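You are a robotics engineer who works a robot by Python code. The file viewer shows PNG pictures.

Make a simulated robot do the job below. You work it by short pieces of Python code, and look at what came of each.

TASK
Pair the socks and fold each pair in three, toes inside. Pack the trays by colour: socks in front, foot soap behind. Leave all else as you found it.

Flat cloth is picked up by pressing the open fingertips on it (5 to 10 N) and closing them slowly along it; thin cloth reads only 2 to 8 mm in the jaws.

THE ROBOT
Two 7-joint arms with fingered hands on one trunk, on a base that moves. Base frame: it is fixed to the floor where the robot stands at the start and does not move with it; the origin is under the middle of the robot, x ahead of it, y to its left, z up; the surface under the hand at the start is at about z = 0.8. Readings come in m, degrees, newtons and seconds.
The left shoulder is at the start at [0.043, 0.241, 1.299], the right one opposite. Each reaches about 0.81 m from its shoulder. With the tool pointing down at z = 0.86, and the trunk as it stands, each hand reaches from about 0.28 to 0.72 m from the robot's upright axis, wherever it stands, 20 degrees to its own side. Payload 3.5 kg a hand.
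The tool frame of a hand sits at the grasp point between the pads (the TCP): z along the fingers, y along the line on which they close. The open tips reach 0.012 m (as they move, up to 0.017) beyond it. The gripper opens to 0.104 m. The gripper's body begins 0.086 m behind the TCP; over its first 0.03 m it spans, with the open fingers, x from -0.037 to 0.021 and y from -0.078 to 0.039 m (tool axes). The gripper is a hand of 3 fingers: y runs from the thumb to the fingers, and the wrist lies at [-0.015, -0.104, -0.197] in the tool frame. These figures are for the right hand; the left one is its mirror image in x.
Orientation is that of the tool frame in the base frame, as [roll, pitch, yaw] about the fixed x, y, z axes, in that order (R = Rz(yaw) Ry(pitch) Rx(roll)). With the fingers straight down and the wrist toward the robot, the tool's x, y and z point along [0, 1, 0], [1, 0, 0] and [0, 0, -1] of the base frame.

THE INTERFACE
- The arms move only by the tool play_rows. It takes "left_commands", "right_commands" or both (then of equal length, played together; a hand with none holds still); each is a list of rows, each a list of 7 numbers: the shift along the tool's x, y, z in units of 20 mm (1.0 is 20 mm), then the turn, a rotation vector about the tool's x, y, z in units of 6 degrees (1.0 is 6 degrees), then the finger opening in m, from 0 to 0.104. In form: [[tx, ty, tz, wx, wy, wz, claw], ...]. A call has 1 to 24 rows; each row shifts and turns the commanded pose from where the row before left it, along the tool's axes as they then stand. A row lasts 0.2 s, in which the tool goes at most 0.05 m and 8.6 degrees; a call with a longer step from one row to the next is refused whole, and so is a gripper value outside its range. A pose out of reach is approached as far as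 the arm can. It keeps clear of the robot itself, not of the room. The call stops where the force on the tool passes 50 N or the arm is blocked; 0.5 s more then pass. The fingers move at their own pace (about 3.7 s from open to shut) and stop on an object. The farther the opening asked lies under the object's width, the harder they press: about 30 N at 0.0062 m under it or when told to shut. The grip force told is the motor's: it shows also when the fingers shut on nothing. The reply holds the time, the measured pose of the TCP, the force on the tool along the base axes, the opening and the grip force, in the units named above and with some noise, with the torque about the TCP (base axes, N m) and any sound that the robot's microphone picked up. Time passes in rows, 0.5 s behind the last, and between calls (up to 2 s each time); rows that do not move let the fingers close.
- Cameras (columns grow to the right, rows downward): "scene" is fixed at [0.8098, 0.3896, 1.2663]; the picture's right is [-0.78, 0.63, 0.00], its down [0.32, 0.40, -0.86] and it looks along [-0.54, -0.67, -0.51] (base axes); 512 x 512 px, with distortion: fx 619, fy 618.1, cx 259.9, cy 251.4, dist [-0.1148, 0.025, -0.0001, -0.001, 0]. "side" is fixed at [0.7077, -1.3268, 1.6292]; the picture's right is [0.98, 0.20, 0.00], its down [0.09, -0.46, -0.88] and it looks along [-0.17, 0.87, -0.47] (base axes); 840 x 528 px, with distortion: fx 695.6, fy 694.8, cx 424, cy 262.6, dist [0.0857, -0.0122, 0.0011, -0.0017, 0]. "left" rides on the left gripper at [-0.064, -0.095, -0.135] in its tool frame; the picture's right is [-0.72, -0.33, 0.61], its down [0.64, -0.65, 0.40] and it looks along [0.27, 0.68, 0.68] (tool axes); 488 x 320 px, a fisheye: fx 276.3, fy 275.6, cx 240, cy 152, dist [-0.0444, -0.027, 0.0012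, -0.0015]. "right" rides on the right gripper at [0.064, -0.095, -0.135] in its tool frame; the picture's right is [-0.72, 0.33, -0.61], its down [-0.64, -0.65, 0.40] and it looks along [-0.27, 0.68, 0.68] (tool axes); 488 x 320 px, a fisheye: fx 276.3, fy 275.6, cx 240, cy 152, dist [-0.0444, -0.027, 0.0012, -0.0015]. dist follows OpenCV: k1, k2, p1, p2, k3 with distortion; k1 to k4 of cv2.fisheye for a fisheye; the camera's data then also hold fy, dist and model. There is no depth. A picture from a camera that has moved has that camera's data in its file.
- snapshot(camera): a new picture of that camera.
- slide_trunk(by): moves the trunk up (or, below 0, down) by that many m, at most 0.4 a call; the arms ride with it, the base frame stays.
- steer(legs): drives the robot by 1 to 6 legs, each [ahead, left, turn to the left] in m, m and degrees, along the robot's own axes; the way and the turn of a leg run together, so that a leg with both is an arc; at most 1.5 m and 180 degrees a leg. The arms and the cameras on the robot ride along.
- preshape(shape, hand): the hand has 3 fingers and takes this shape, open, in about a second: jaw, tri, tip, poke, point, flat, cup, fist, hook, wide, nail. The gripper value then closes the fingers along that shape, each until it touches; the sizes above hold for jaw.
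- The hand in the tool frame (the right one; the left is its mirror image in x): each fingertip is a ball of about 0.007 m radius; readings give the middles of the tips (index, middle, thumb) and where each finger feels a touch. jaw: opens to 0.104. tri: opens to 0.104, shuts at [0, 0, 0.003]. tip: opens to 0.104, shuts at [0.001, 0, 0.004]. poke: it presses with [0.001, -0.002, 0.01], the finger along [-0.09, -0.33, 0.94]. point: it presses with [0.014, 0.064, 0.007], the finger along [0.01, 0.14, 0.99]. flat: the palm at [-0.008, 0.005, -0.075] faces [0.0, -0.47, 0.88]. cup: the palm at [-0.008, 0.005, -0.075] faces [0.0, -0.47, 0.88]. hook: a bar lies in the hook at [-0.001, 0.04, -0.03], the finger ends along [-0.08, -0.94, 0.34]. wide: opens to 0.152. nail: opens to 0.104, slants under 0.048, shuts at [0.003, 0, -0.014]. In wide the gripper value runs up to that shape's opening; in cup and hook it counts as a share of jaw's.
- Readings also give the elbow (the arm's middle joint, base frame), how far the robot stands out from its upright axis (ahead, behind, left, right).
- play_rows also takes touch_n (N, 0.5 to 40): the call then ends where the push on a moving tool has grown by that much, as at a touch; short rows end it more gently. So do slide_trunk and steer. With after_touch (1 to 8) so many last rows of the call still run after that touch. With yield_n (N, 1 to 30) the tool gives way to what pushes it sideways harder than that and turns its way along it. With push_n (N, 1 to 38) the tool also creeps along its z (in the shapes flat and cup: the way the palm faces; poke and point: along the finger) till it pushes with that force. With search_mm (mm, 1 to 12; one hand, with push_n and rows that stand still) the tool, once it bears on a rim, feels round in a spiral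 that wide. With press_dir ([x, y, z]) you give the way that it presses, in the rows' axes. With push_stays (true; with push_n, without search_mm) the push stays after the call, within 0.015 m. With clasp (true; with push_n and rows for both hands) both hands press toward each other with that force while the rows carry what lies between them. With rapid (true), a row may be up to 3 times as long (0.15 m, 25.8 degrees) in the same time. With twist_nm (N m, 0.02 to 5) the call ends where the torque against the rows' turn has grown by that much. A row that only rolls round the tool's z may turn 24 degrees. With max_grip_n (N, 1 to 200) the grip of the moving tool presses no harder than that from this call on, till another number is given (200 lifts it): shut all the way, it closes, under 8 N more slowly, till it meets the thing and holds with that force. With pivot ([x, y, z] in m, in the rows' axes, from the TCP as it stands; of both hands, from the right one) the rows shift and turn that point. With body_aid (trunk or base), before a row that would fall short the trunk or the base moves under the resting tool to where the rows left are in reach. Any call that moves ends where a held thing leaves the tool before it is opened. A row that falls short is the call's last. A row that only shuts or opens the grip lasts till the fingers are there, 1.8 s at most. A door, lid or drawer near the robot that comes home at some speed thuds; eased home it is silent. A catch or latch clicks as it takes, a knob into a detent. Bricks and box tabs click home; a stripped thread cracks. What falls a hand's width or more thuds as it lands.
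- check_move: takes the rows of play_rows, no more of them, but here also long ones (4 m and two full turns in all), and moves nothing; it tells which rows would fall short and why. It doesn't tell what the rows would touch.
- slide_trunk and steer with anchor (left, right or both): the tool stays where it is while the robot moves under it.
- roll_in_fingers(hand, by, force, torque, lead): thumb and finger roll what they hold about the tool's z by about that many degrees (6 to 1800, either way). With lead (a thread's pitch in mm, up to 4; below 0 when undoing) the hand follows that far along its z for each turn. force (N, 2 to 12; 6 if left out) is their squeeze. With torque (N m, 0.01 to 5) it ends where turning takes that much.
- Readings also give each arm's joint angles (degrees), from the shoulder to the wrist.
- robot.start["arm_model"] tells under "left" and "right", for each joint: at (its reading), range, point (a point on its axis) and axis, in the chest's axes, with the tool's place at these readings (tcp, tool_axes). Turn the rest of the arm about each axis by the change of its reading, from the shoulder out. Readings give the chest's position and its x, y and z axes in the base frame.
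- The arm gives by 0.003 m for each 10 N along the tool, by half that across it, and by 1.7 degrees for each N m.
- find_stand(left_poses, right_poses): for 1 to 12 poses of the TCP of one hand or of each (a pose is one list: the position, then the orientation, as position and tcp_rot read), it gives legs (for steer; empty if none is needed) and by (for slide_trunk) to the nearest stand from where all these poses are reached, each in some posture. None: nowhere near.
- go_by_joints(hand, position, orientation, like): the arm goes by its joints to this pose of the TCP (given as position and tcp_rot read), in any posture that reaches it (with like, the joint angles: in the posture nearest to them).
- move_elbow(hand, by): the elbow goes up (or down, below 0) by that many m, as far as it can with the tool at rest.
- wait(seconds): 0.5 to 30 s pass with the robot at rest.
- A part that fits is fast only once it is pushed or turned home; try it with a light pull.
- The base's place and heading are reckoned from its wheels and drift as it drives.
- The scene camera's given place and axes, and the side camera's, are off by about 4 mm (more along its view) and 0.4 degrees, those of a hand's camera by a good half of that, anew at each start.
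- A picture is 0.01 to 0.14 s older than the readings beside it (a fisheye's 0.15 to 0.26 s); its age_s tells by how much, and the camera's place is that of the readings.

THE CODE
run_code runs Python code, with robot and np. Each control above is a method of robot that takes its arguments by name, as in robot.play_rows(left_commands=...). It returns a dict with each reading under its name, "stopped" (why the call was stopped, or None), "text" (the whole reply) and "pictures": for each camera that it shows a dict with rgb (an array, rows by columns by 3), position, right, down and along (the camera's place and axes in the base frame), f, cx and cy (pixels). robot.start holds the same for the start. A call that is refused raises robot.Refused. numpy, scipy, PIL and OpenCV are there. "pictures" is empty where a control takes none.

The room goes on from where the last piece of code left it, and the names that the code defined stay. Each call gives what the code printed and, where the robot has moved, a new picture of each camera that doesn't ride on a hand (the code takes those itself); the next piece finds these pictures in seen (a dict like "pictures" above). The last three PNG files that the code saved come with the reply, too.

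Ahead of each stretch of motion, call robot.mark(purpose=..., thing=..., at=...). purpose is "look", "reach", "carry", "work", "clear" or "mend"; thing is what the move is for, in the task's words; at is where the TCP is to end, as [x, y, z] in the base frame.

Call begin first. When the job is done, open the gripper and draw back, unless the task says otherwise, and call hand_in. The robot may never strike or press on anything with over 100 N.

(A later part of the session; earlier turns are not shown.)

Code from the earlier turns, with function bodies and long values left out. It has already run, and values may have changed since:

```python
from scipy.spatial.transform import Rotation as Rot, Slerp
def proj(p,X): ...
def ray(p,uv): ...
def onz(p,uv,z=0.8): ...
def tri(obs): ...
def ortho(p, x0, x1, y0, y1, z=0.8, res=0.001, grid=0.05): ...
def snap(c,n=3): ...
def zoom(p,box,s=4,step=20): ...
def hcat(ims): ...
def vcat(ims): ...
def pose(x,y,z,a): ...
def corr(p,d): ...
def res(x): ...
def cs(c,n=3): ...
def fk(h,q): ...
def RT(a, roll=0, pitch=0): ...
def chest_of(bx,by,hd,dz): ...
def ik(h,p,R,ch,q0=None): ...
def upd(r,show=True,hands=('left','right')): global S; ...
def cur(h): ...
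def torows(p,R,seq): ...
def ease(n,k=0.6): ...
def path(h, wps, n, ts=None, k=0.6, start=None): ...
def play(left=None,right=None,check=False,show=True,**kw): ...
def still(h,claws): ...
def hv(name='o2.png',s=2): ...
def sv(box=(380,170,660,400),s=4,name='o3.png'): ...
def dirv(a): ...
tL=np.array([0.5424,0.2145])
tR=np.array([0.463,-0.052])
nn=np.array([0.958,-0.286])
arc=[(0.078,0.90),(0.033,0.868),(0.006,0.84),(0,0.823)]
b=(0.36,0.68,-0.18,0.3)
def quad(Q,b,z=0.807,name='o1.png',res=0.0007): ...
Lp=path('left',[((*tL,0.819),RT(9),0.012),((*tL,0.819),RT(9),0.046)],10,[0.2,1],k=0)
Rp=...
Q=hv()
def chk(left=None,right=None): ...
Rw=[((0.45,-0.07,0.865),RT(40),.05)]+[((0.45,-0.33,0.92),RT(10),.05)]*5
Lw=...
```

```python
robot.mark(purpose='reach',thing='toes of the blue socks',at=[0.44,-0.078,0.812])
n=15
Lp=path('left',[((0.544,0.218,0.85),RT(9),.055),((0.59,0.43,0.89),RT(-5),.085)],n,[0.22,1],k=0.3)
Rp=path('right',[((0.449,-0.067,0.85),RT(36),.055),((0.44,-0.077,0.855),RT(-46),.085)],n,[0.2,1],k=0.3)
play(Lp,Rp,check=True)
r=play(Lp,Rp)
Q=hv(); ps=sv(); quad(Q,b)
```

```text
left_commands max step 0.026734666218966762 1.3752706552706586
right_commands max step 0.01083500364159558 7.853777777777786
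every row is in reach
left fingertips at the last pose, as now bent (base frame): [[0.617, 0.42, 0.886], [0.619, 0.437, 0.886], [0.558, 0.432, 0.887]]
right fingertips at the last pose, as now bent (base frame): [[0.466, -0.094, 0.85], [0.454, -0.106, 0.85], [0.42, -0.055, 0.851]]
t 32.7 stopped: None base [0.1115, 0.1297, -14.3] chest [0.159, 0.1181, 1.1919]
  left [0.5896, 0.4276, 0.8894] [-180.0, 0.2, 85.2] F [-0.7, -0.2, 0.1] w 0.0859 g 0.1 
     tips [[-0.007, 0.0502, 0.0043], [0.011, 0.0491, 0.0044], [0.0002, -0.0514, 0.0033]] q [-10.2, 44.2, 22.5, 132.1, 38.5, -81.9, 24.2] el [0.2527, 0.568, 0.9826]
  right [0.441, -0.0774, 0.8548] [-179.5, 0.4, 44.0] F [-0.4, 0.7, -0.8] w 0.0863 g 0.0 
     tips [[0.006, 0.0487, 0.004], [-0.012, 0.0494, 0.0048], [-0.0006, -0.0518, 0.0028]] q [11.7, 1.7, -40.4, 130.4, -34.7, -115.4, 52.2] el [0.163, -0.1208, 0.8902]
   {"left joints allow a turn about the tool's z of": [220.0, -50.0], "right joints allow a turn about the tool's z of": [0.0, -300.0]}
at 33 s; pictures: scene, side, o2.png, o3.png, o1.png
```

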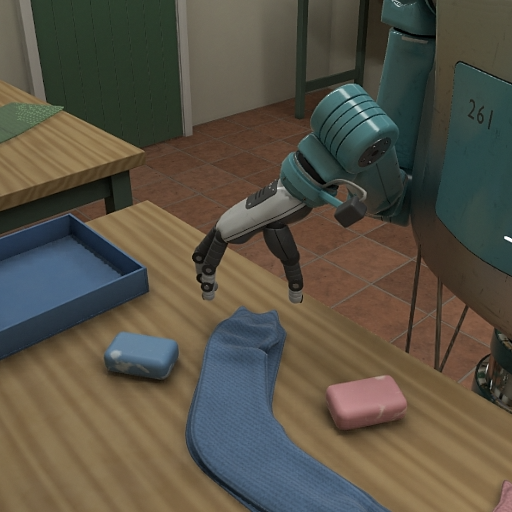

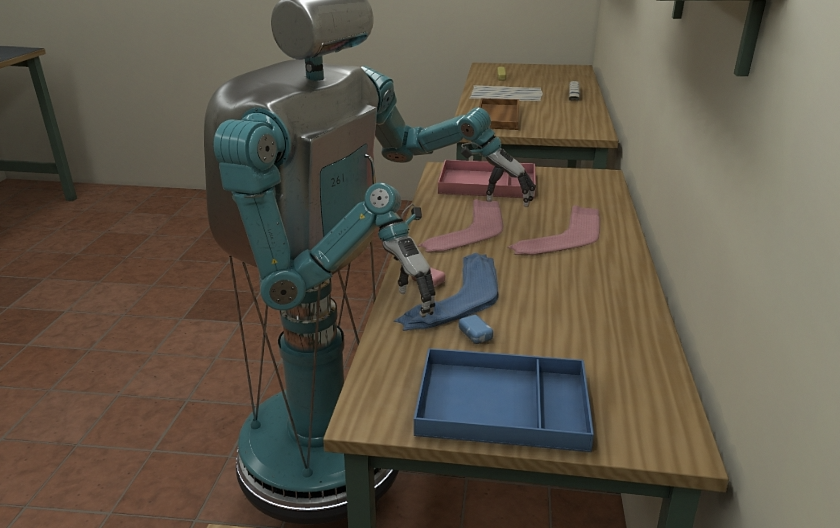

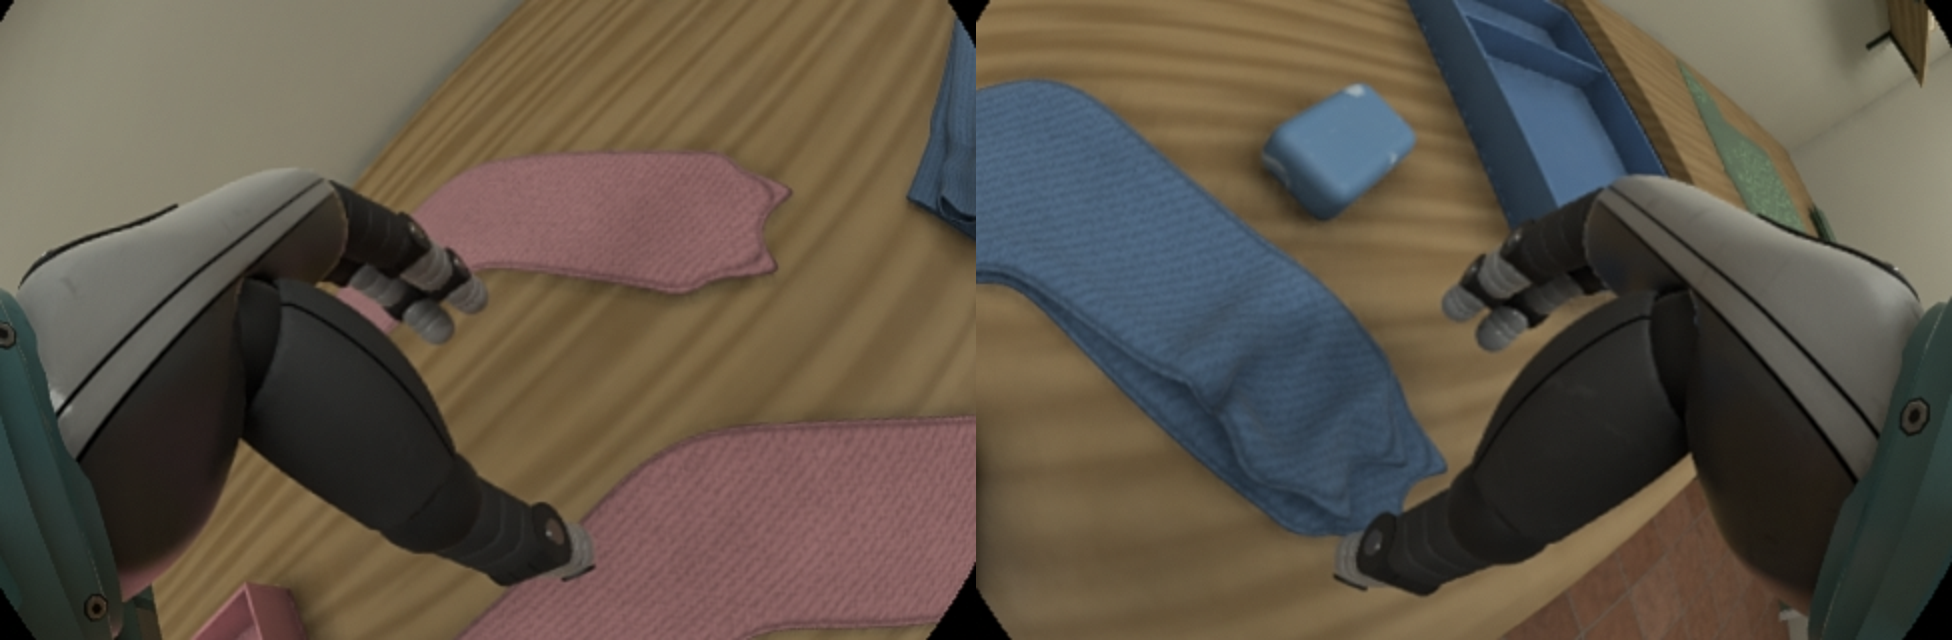

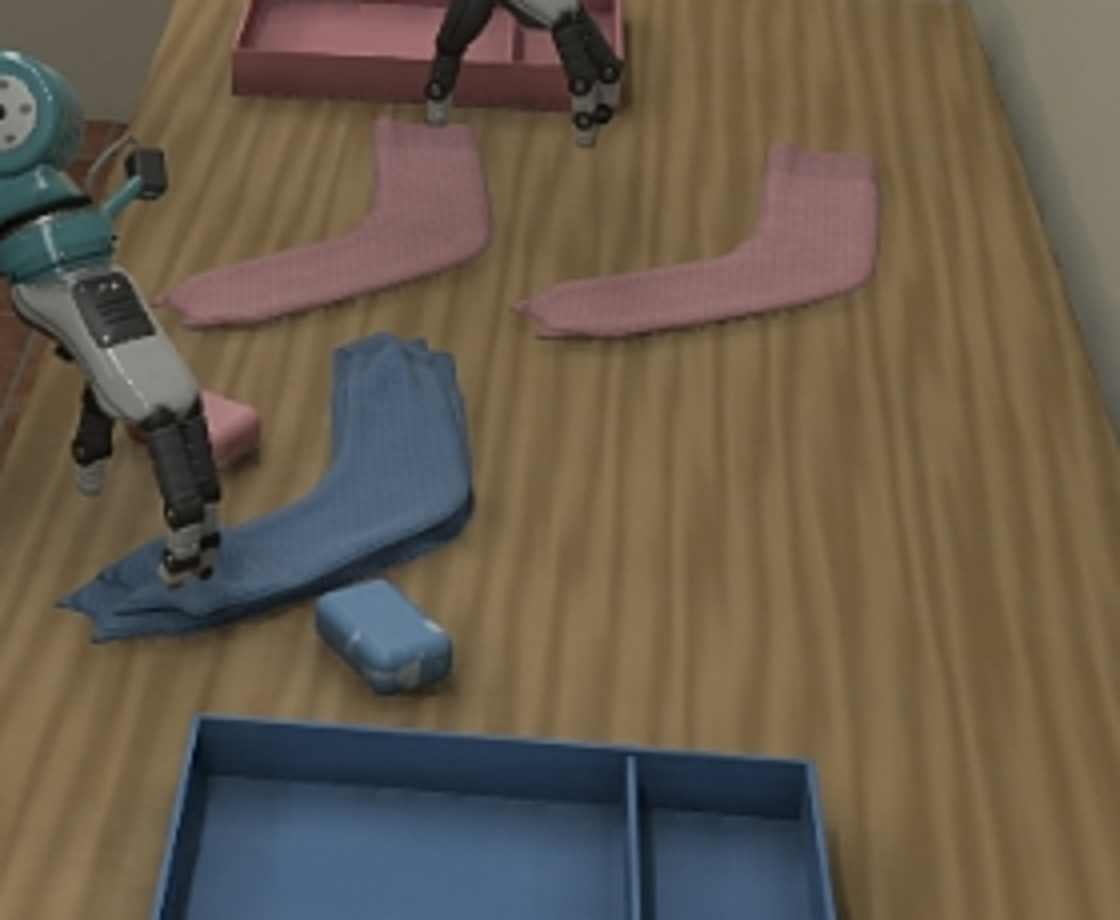

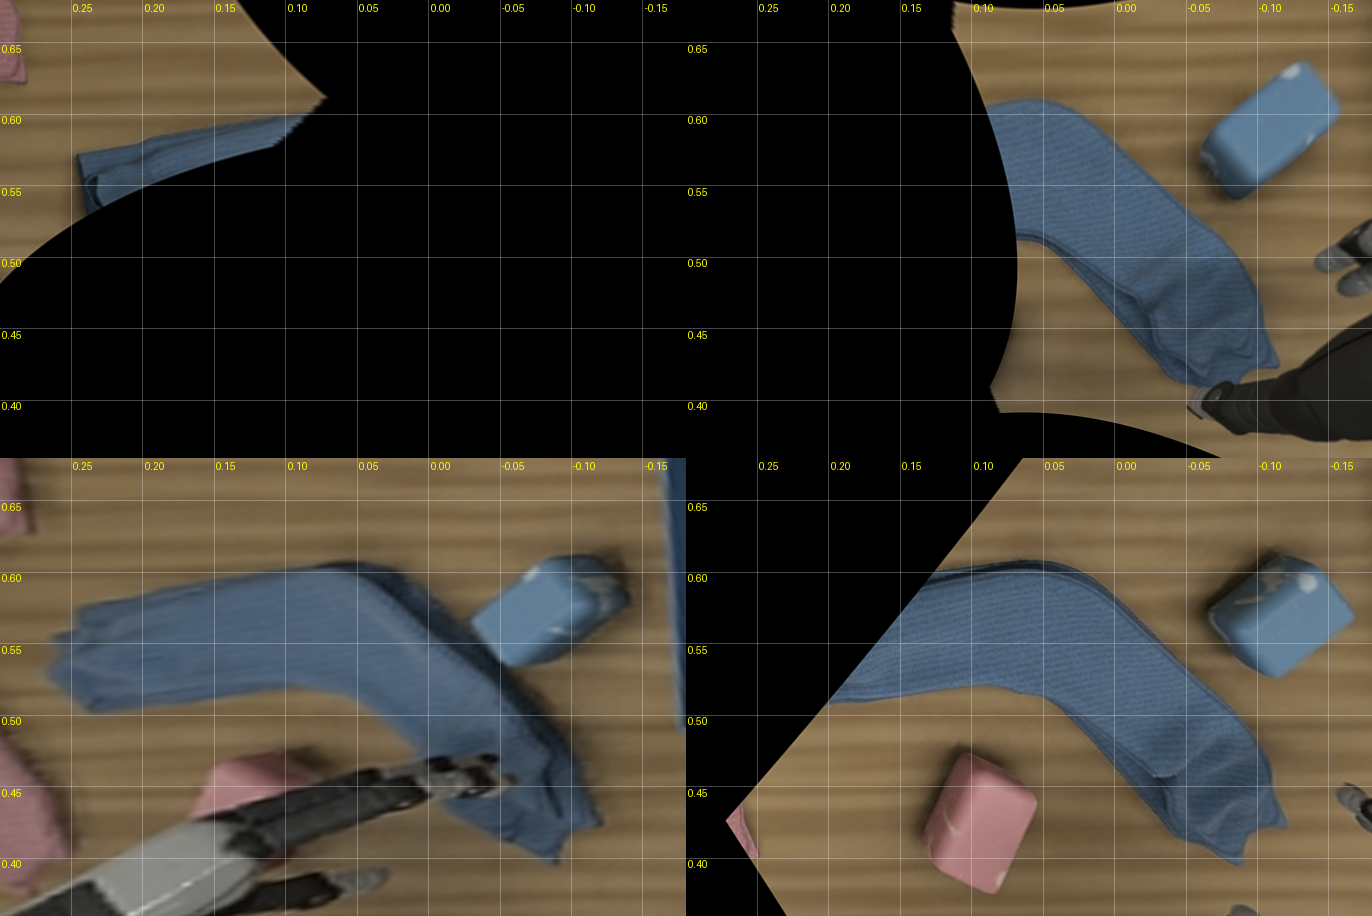

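```python
g=np.array([0.441,-0.073])
robot.mark(purpose='reach',thing='toes of the blue socks',at=[*g,0.811])
r=play(right=path('right',[((*g,0.817),RT(-46),0.078)],4))
r=play(right=still('right',[0.078]*4),push_n=5)
Q=hv('o1.png')
cl=list(np.arange(0.073,0.017,-0.005))+[0,0]
r=play(right=still('right',cl),push_n=5,max_grip_n=12)
Q=hv(); ps=sv()
```

```text
t 34.0 stopped: None base [0.1115, 0.1297, -14.3] chest [0.159, 0.1181, 1.192]
  right [0.441, -0.0717, 0.817] [-179.9, -0.2, 44.0] F [0.4, 0.2, 0.0] w 0.0779 g 0.1 
     tips [[0.0059, 0.0461, 0.004], [-0.0107, 0.0464, 0.0043], [0.0004, -0.0456, 0.0021]] q [7.4, 3.2, -41.1, 126.0, -34.8, -107.5, 57.5] el [0.1393, -0.1234, 0.8813]
   {"right joints allow a turn about the tool's z of": [10.0, -300.0]}
t 35.3 stopped: None base [0.1115, 0.1297, -14.3] chest [0.1588, 0.1182, 1.192]
  right [0.4425, -0.0709, 0.8112] [179.7, -0.3, 44.0] F [-0.4, -0.2, 4.7] w 0.0778 g 0.0 
     tips [[0.0059, 0.0461, 0.004], [-0.0107, 0.0464, 0.0043], [0.0002, -0.0468, 0.0023]] q [6.8, 3.6, -41.2, 125.1, -35.0, -105.9, 58.5] el [0.1345, -0.1239, 0.8873]
   {'left_mean force': [-0.29, 0.12, -0.08], 'right_mean force': [-0.02, 0.01, 1.3], 'right_touch': [None, [-0.0101, 0.0457, 0.0121], None], "right joints allow a turn about the tool's z of": [10.0, -300.0]}
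t 42.0 stopped: None base [0.1115, 0.1297, -14.3] chest [0.1588, 0.1183, 1.192]
  right [0.4424, -0.0711, 0.8097] [179.6, -0.5, 44.0] F [0.4, -0.9, 6.8] w 0.013 g 11.5 
     tips [[0.0049, 0.0101, 0.0037], [-0.0108, 0.0113, 0.003], [0.0013, -0.0082, 0.0009]] q [6.6, 3.6, -41.1, 124.9, -35.0, -105.4, 58.6] el [0.1335, -0.1256, 0.8866]
   {'left_mean force': [0.03, -0.02, 0.09], 'right_mean force': [0.12, -0.21, 4.87], 'right_touch': [[0.0085, 0.0101, 0.0113], None, None], "right joints allow a turn about the tool's z of": [10.0, -300.0]}
at 42 s; pictures: scene, side, o1.png, o2.png, o3.png
```

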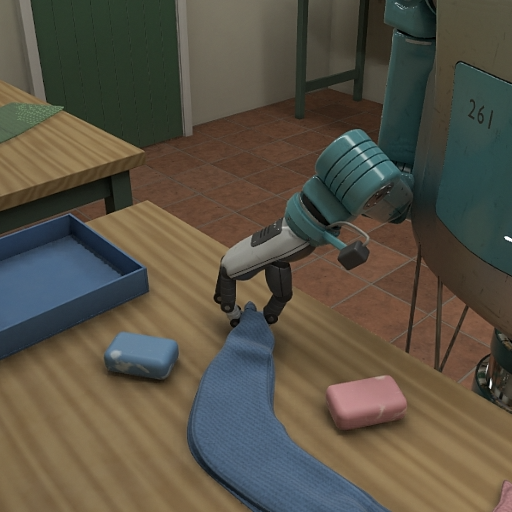

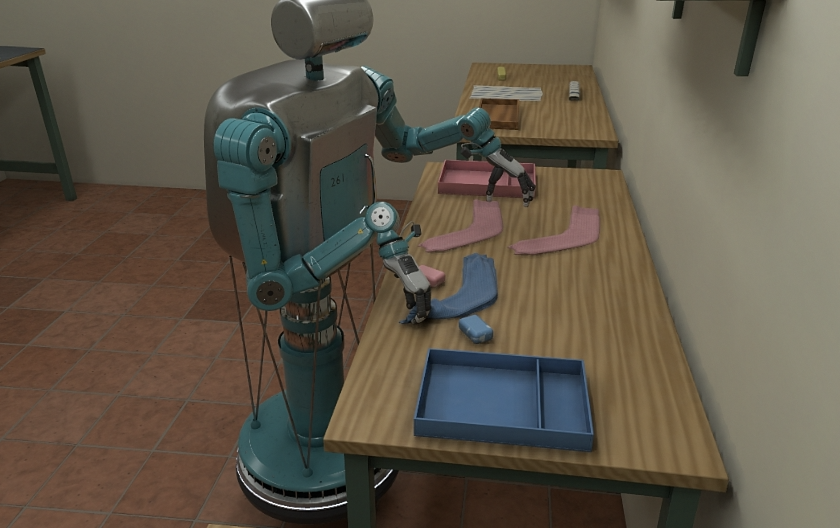

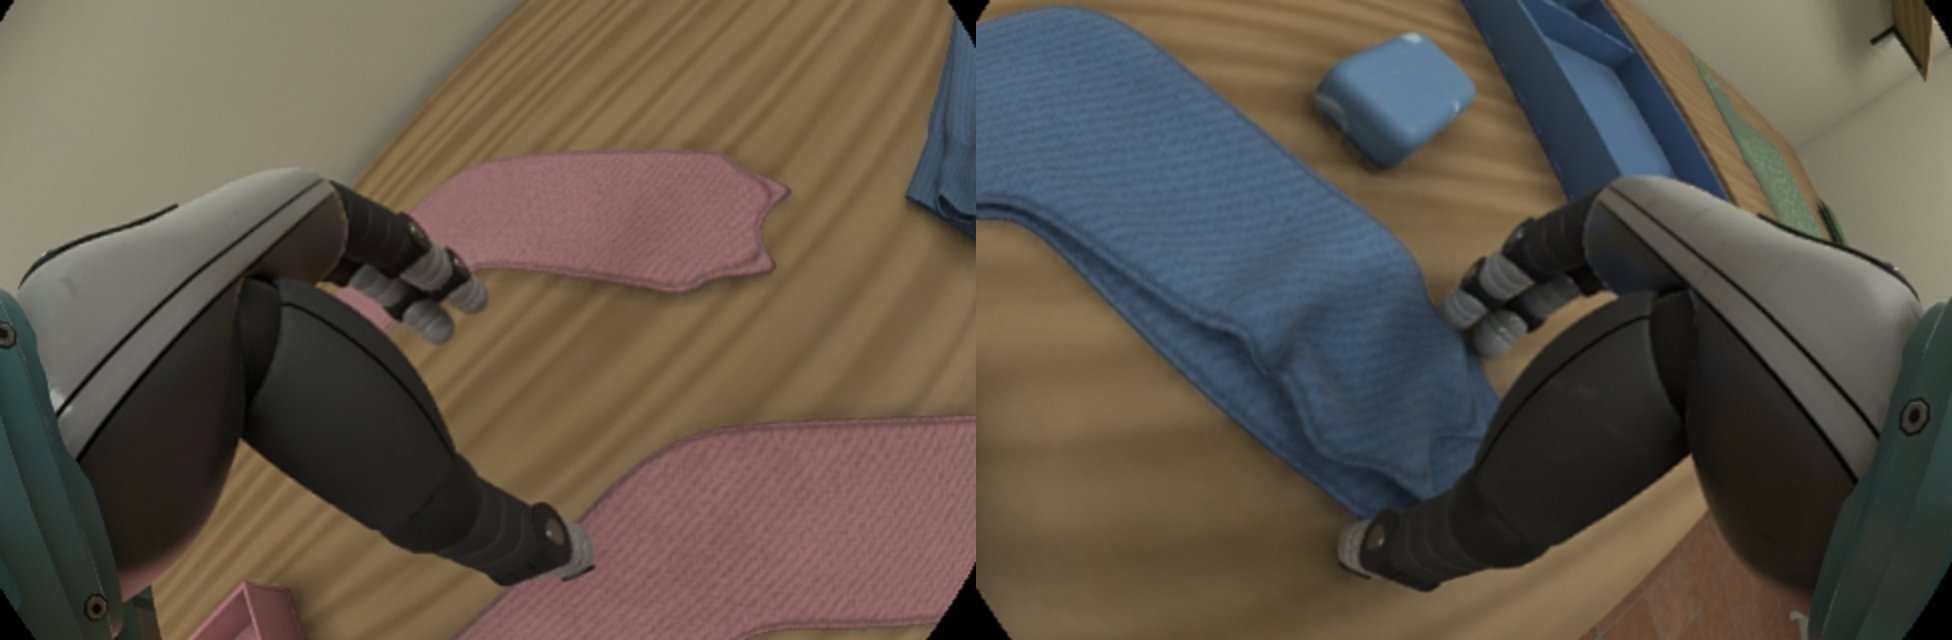

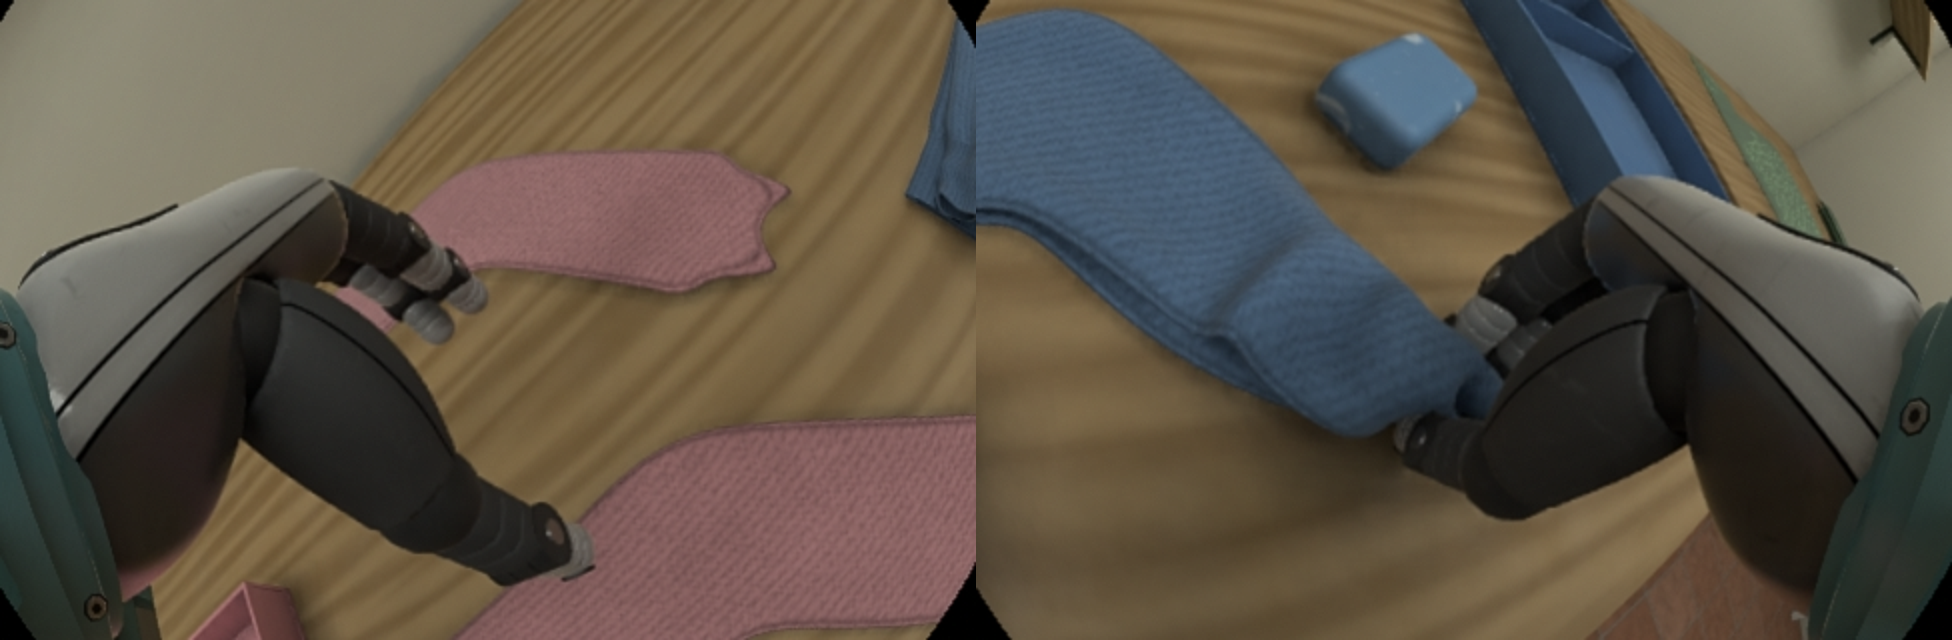

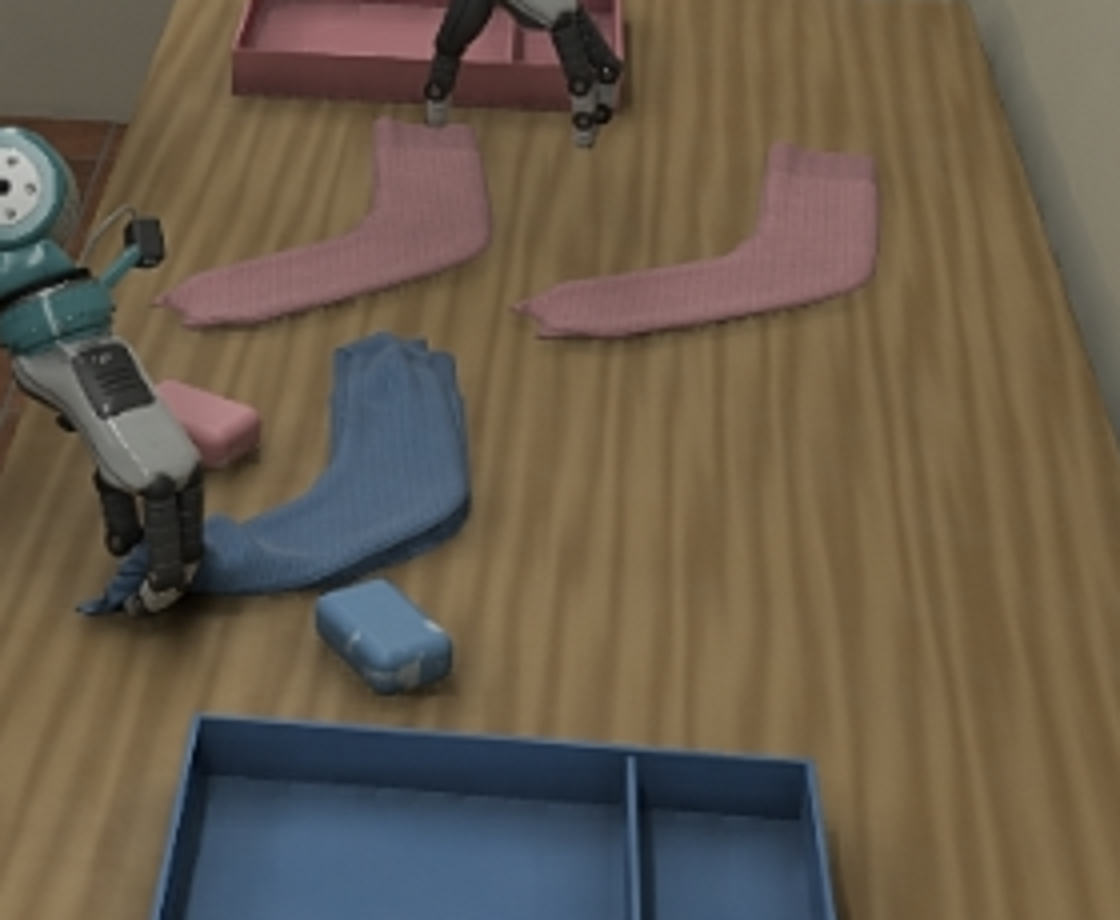

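```python
F=np.array([0.5066,-0.013]); d1=dirv(43.3); d2=dirv(67)
for rr in [-45,-55,-65]:
    W=[((*(F-0.075*d1),0.852),RT(-44,rr*.3),0),((*(F-0.04*d1),0.885),RT(-40,rr*.65),0),((*F,0.897),RT(-34,rr*.9),0),((*(F+0.045*d2),0.882),RT(-27,rr),0),((*(F+0.075*d2),0.85),RT(-23,rr),0)]
    print(rr); play(right=path('right',W,20),check=True)
```

```text
-45
right_commands max step 0.017058130130681796 4.157059944761596
right hand would fall short: row 5, 6, 7, 8, 9, 10, 11, 12, 13, 14, 15, 16 (row 5: the arm would meet the robot's body; short by 0.007 m and 2.0 degrees; no clear posture reaches the last pose from here; it does with the base 0.071 m ahead and 0.071 to the left; it does with the tool turned by [13.0, 3.0, -8.0] degrees about the base axes; with body_aid the robot looks for a place from which the rows are in reach)
right fingertips at the last pose, as now bent (base frame): [[0.545, 0.053, 0.842], [0.541, 0.042, 0.853], [0.528, 0.059, 0.846]]
-55
right_commands max step 0.019112750944913572 4.717050988706997
right hand would fall short: row 5, 6, 7, 8, 9, 10, 11, 12, 13, 14, 15, 16, 17 (row 5: the arm would meet the robot's body; short by 0.008 m and 3.0 degrees; no clear posture reaches the last pose from here; it does with the base 0.0 m ahead and 0.1 to the left; it does with the tool turned by [14.0, -6.0, 0.0] degrees about the base axes; with body_aid the robot looks for a place from which the rows are in reach)
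right fingertips at the last pose, as now bent (base frame): [[0.544, 0.052, 0.842], [0.541, 0.043, 0.855], [0.527, 0.058, 0.847]]
-65
right_commands max step 0.02033371957745294 5.283687568348043
right hand would fall short: row 5, 6, 7, 8, 9, 10, 11, 12, 13, 14, 15, 16, 17, 18 (row 5: the arm would meet the robot's body; short by 0.008 m and 4.0 degrees; no clear posture reaches the last pose from here; it does with the base 0.0 m ahead and 0.1 to the left; it does with the tool turned by [28.0, -12.0, 0.0] degrees about the base axes; with body_aid the robot looks for a place from which the rows are in reach)
right fingertips at the last pose, as now bent (base frame): [[0.544, 0.051, 0.842], [0.542, 0.045, 0.857], [0.527, 0.058, 0.847]]
at 42 s; pictures: scene, side
```

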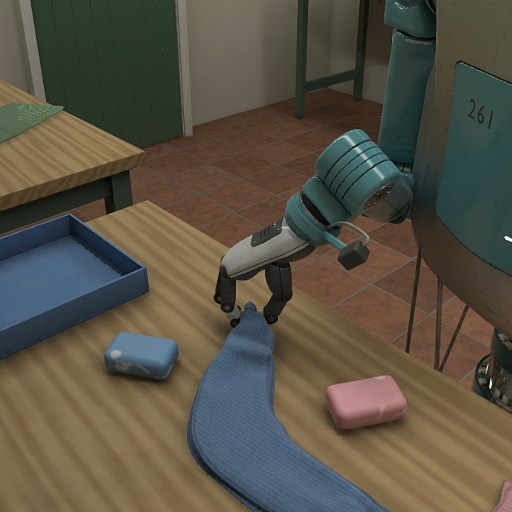

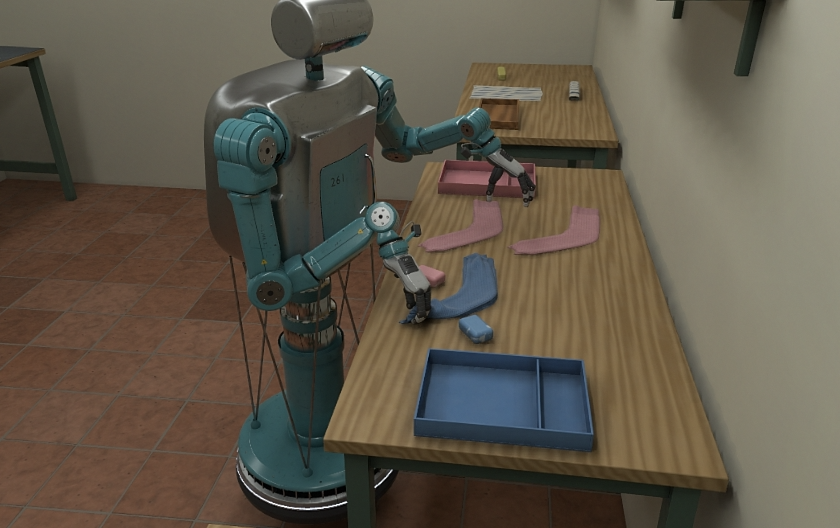

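```python
def chk2(left=None,right=None):
    a={}
    if left is not None: a['left_commands']=torows(*cur('left'),left)
    if right is not None: a['right_commands']=torows(*cur('right'),right)
    t=robot.check_move(**a)['text']; 
    mx=max(np.linalg.norm(np.array(v)[:,3:6],axis=1).max()*6 for v in a.values())
    print(round(mx,1),' | '.join(l[:170] for l in t.split('\n') if 'fingertips' not in l))
pts=[(*(F-0.075*d1),0.85),(*(F-0.04*d1),0.882),(*F,0.893),(*(F+0.045*d2),0.88),(*(F+0.075*d2),0.85)]
for yaw,rl,pt in [([-40,-30,-23,-20,-20],[0,-10,-25,-40,-50],[0]*5),
                  ([-36,-23,-15,-15,-18],[-5,-18,-32,-45,-52],[0]*5),
                  ([-40,-30,-23,-20,-20],[-8,-22,-38,-48,-52],[6,12,12,8,3]),
                  ([-36,-25,-20,-18,-20],[-8,-22,-36,-48,-52],[4,8,8,6,2]),
                  ([-40,-30,-23,-20,-20],[-10,-28,-42,-50,-52],[8,16,18,12,4])]:
    W=[(p,RT(a,r_,q),0) for p,a,r_,q in zip(pts,yaw,rl,pt)]
    chk2(right=path('right',W,20))
```

```text
4.3 right hand would fall short: row 8, 9, 10, 11, 12, 13, 14, 15, 16, 17, 18, 19, 20 (row 8: the arm would meet the robot's body; short by 0.01 m and 4.0 degrees; no clear p
4.5 right hand would fall short: row 9, 10, 11, 12, 13, 14, 15, 16, 17, 18, 19, 20 (row 9: the arm would meet the robot's body; short by 0.01 m and 4.0 degrees; no clear post
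4.4 right hand would fall short: row 5, 6, 7, 8, 9, 10, 11, 12, 13, 14, 15, 16, 17, 18 (row 5: the arm would meet the robot's body; short by 0.01 m and 3.0 degrees; no clear 
4.4 right hand would fall short: row 6, 7, 8, 9, 10, 11, 12, 13, 14, 15, 16, 17, 18, 19, 20 (row 6: the arm would meet the robot's body; short by 0.006 m and 2.0 degrees; no 
4.7 right hand would fall short: row 5, 6, 7, 8, 9, 10, 11, 12, 13, 14, 15, 16 (row 5: the arm would meet the robot's body; short by 0.009 m and 4.0 degrees; no clear posture
at 42 s; pictures: scene, side
```

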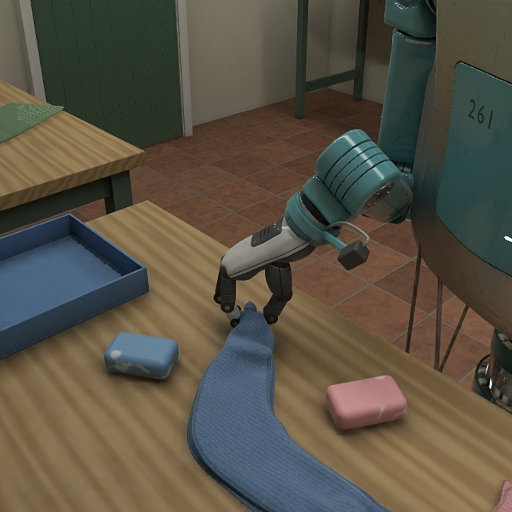

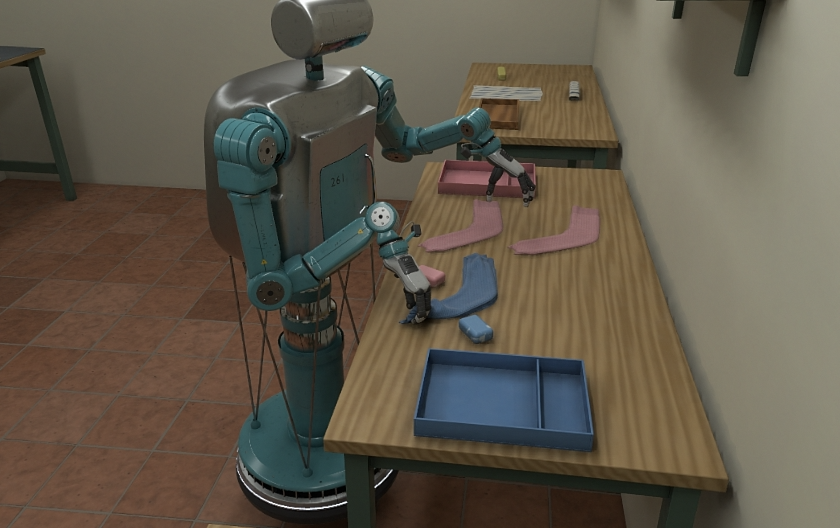

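```python
for yaw,rl,pt in [([-40,-30,-23,-20,-20],[0]*5,[0]*5),
                  ([-40,-30,-23,-20,-20],[0,-5,-10,-15,-20],[0]*5),
                  ([-36,-23,-15,-15,-15],[0,-8,-18,-28,-35],[0,4,6,6,3]),
                  ([-36,-20,-8,-5,-5],[-5,-15,-25,-35,-40],[0,4,6,6,3]),
                  ([-36,-20,-8,-5,-5],[-5,-15,-25,-35,-40],[5,10,15,15,15])]:
    W=[(p,RT(a,r_,q),0) for p,a,r_,q in zip(pts,yaw,rl,pt)]
    chk2(right=path('right',W,20))
def p6(p,R): return [*map(float,p),*map(float,Rot.from_matrix(R).as_euler('xyz',degrees=True))]
W=[(p,RT(a,r_),0) for p,a,r_ in zip(pts,[-42,-35,-28,-24,-23],[-12,-28,-42,-50,-52])]
print(robot.find_stand(right_poses=[p6(*cur('right'))]+[p6(p,R) for p,R,_ in W]))
```

```text
2.9 every row is in reach
3.2 right hand would fall short: row 12, 13, 14 (row 12: the arm would meet the robot's body; short by 0.009 m and 2.0 degrees; another posture of the arm reaches the last po
3.8 right hand would fall short: row 10, 11, 12, 13, 14, 15, 16 (row 10: the arm would meet the robot's body; short by 0.013 m and 4.0 degrees; another posture of the arm rea
4.3 right hand would fall short: row 9, 10, 11, 12, 13, 14, 15, 16 (row 9: the arm would meet the robot's body; short by 0.009 m and 4.0 degrees; another posture of the arm r
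4.3 right hand would fall short: row 7, 8, 9, 10, 11, 12, 13, 14, 15, 16, 17, 18, 19, 20 (row 7: the arm would meet the robot's body; short by 0.01 m and 4.0 degrees; another
{'stopped': None, 'text': 'legs: [[0.0, 0.225, 0.0]]\nby: 0.0', 'legs': [[0.0, 0.225, 0.0]], 'by': 0.0, 'pictures': {}}
at 42 s; pictures: scene, side
```

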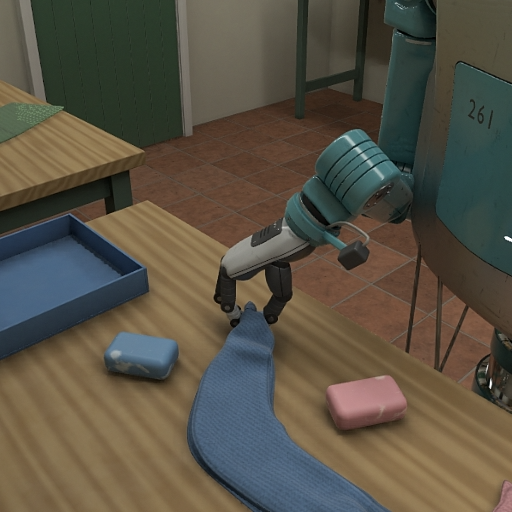

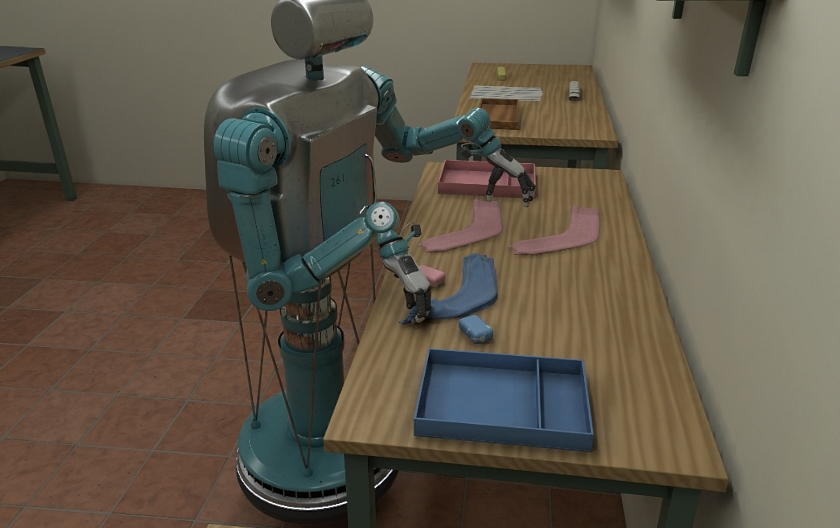

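```python
robot.mark(purpose='work',thing='toes of the blue socks',at=[*(F+0.075*d2),0.85])
W=[((*(F-0.074*d1),0.85),RT(-43,-4),0)]
chk2(right=path('right',W,5))
r=play(right=path('right',W,5))
Q=hv(); ps=sv()
```

```text
1.4 every row is in reach
t 43.4 stopped: None base [0.1115, 0.1297, -14.3] chest [0.159, 0.1181, 1.1919]
  right [0.4524, -0.0644, 0.849] [-179.8, 3.9, 47.1] F [-0.2, -0.7, 0.3] w 0.0109 g 12.3 
     tips [[0.0067, 0.0103, 0.003], [-0.0103, 0.0108, 0.0014], [0.0011, -0.0065, 0.0007]] q [13.6, -0.6, -42.4, 125.3, -36.3, -114.9, 49.5] el [0.1739, -0.1119, 0.89]
   {"right joints allow a turn about the tool's z of": [0.0, -290.0]}
at 44 s; pictures: scene, side, o2.png, o3.png
```

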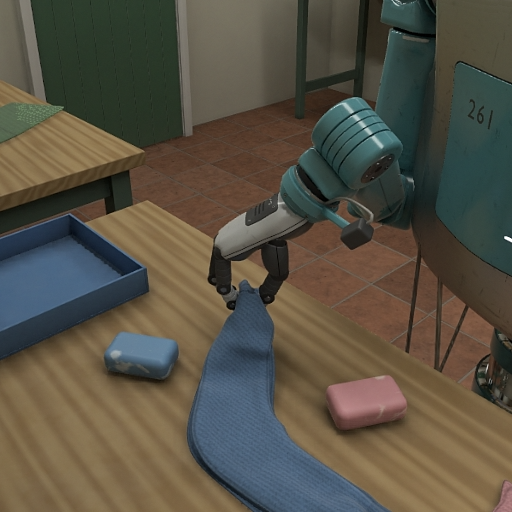

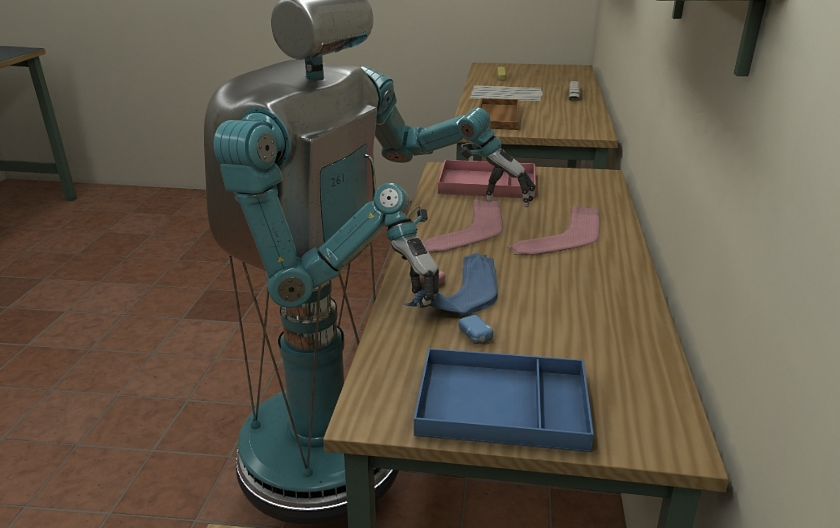

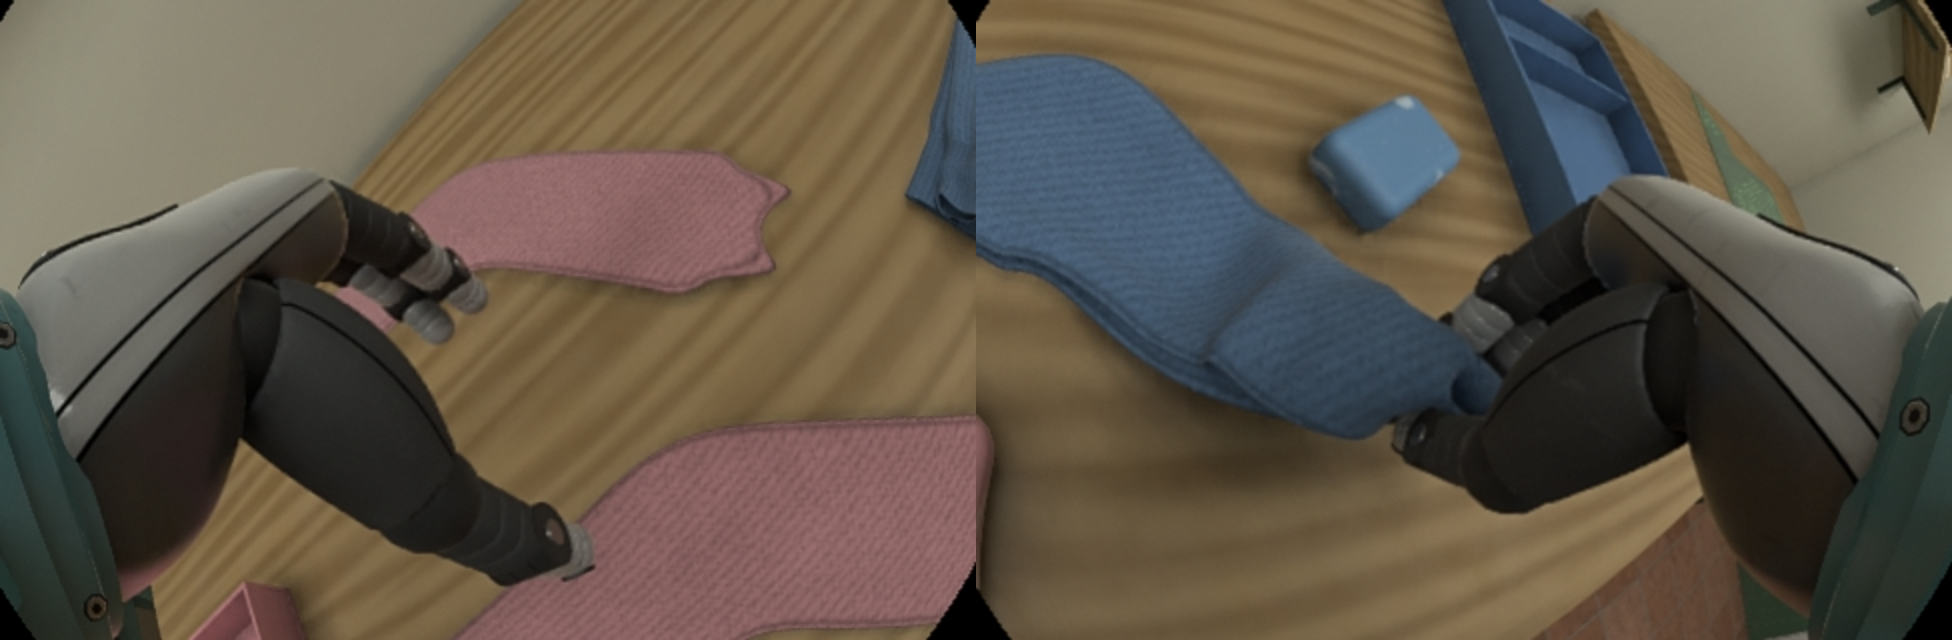

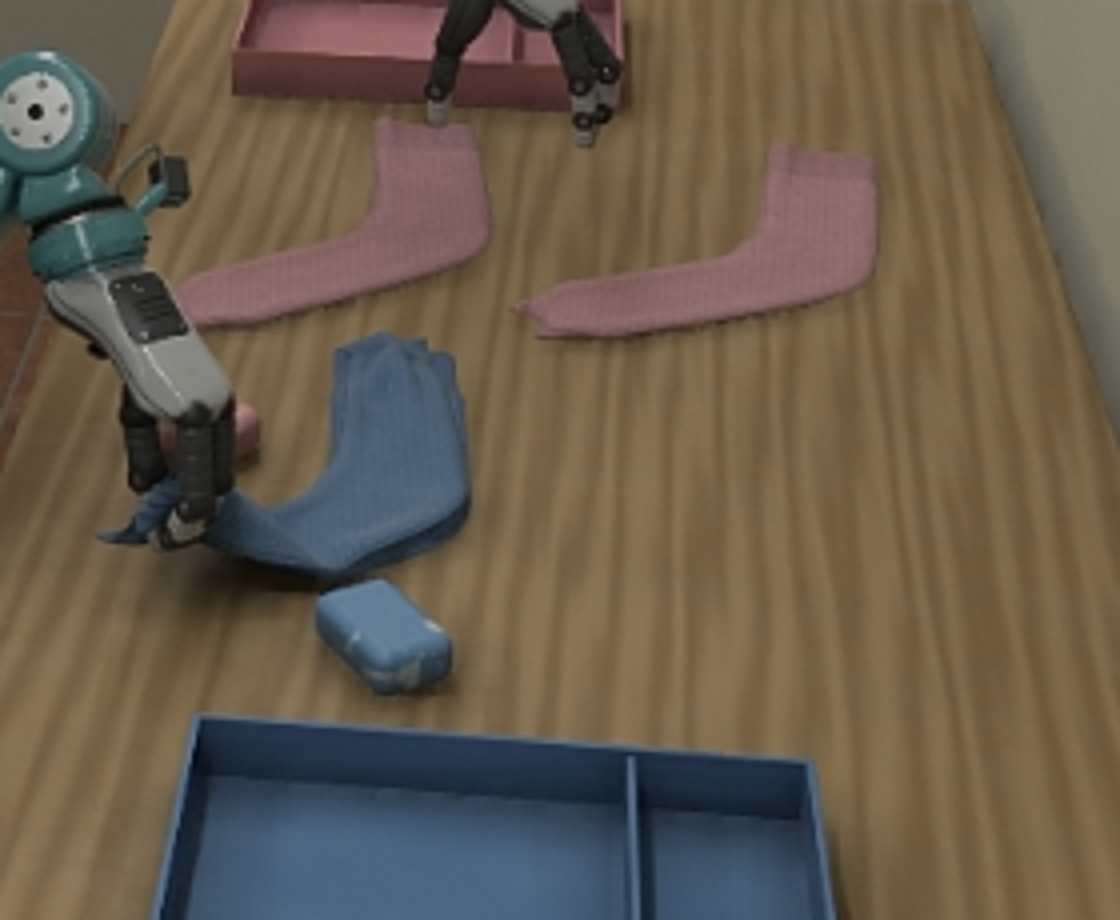

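```python
r=upd(robot.steer(legs=[[-0.137,0.337,0]],anchor='both'))
Q=hv(); ps=sv(); quad(Q,b)
for rr in [-45,-55]:
    W=[((*(F-0.04*d1),0.885),RT(-38,rr*.6),0),((*F,0.897),RT(-32,rr*.9),0),((*(F+0.045*d2),0.882),RT(-27,rr),0),((*(F+0.075*d2),0.85),RT(-23,rr),0)]
    print(rr); chk2(right=path('right',W,20))
```

```text
t 53.4 stopped: None base [0.068, 0.4882, -13.8] chest [0.1161, 0.4769, 1.19]
  left [0.5949, 0.4262, 0.8891] [-179.9, 0.2, 85.3] F [0.2, -0.6, -0.9] w 0.0859 g 0.0 
     tips [[-0.007, 0.0502, 0.0043], [0.011, 0.0491, 0.0044], [0.0002, -0.0514, 0.0033]] q [41.7, 4.8, -39.5, 103.7, -2.6, -102.0, 47.0] el [0.3755, 0.6671, 0.9461]
  right [0.4601, -0.0662, 0.8484] [-179.9, 4.0, 47.2] F [-0.3, -0.5, 0.0] w 0.0108 g 11.8 
     tips [[0.0067, 0.0103, 0.003], [-0.0103, 0.0108, 0.0014], [0.0011, -0.0065, 0.0007]] q [22.7, 28.6, 4.7, 102.0, 9.1, -86.2, 24.6] el [0.1347, 0.0748, 0.9394]
-45
3.8 every row is in reach
-55
4.4 every row is in reach
at 53 s; pictures: scene, side, o2.png, o3.png, o1.png
```

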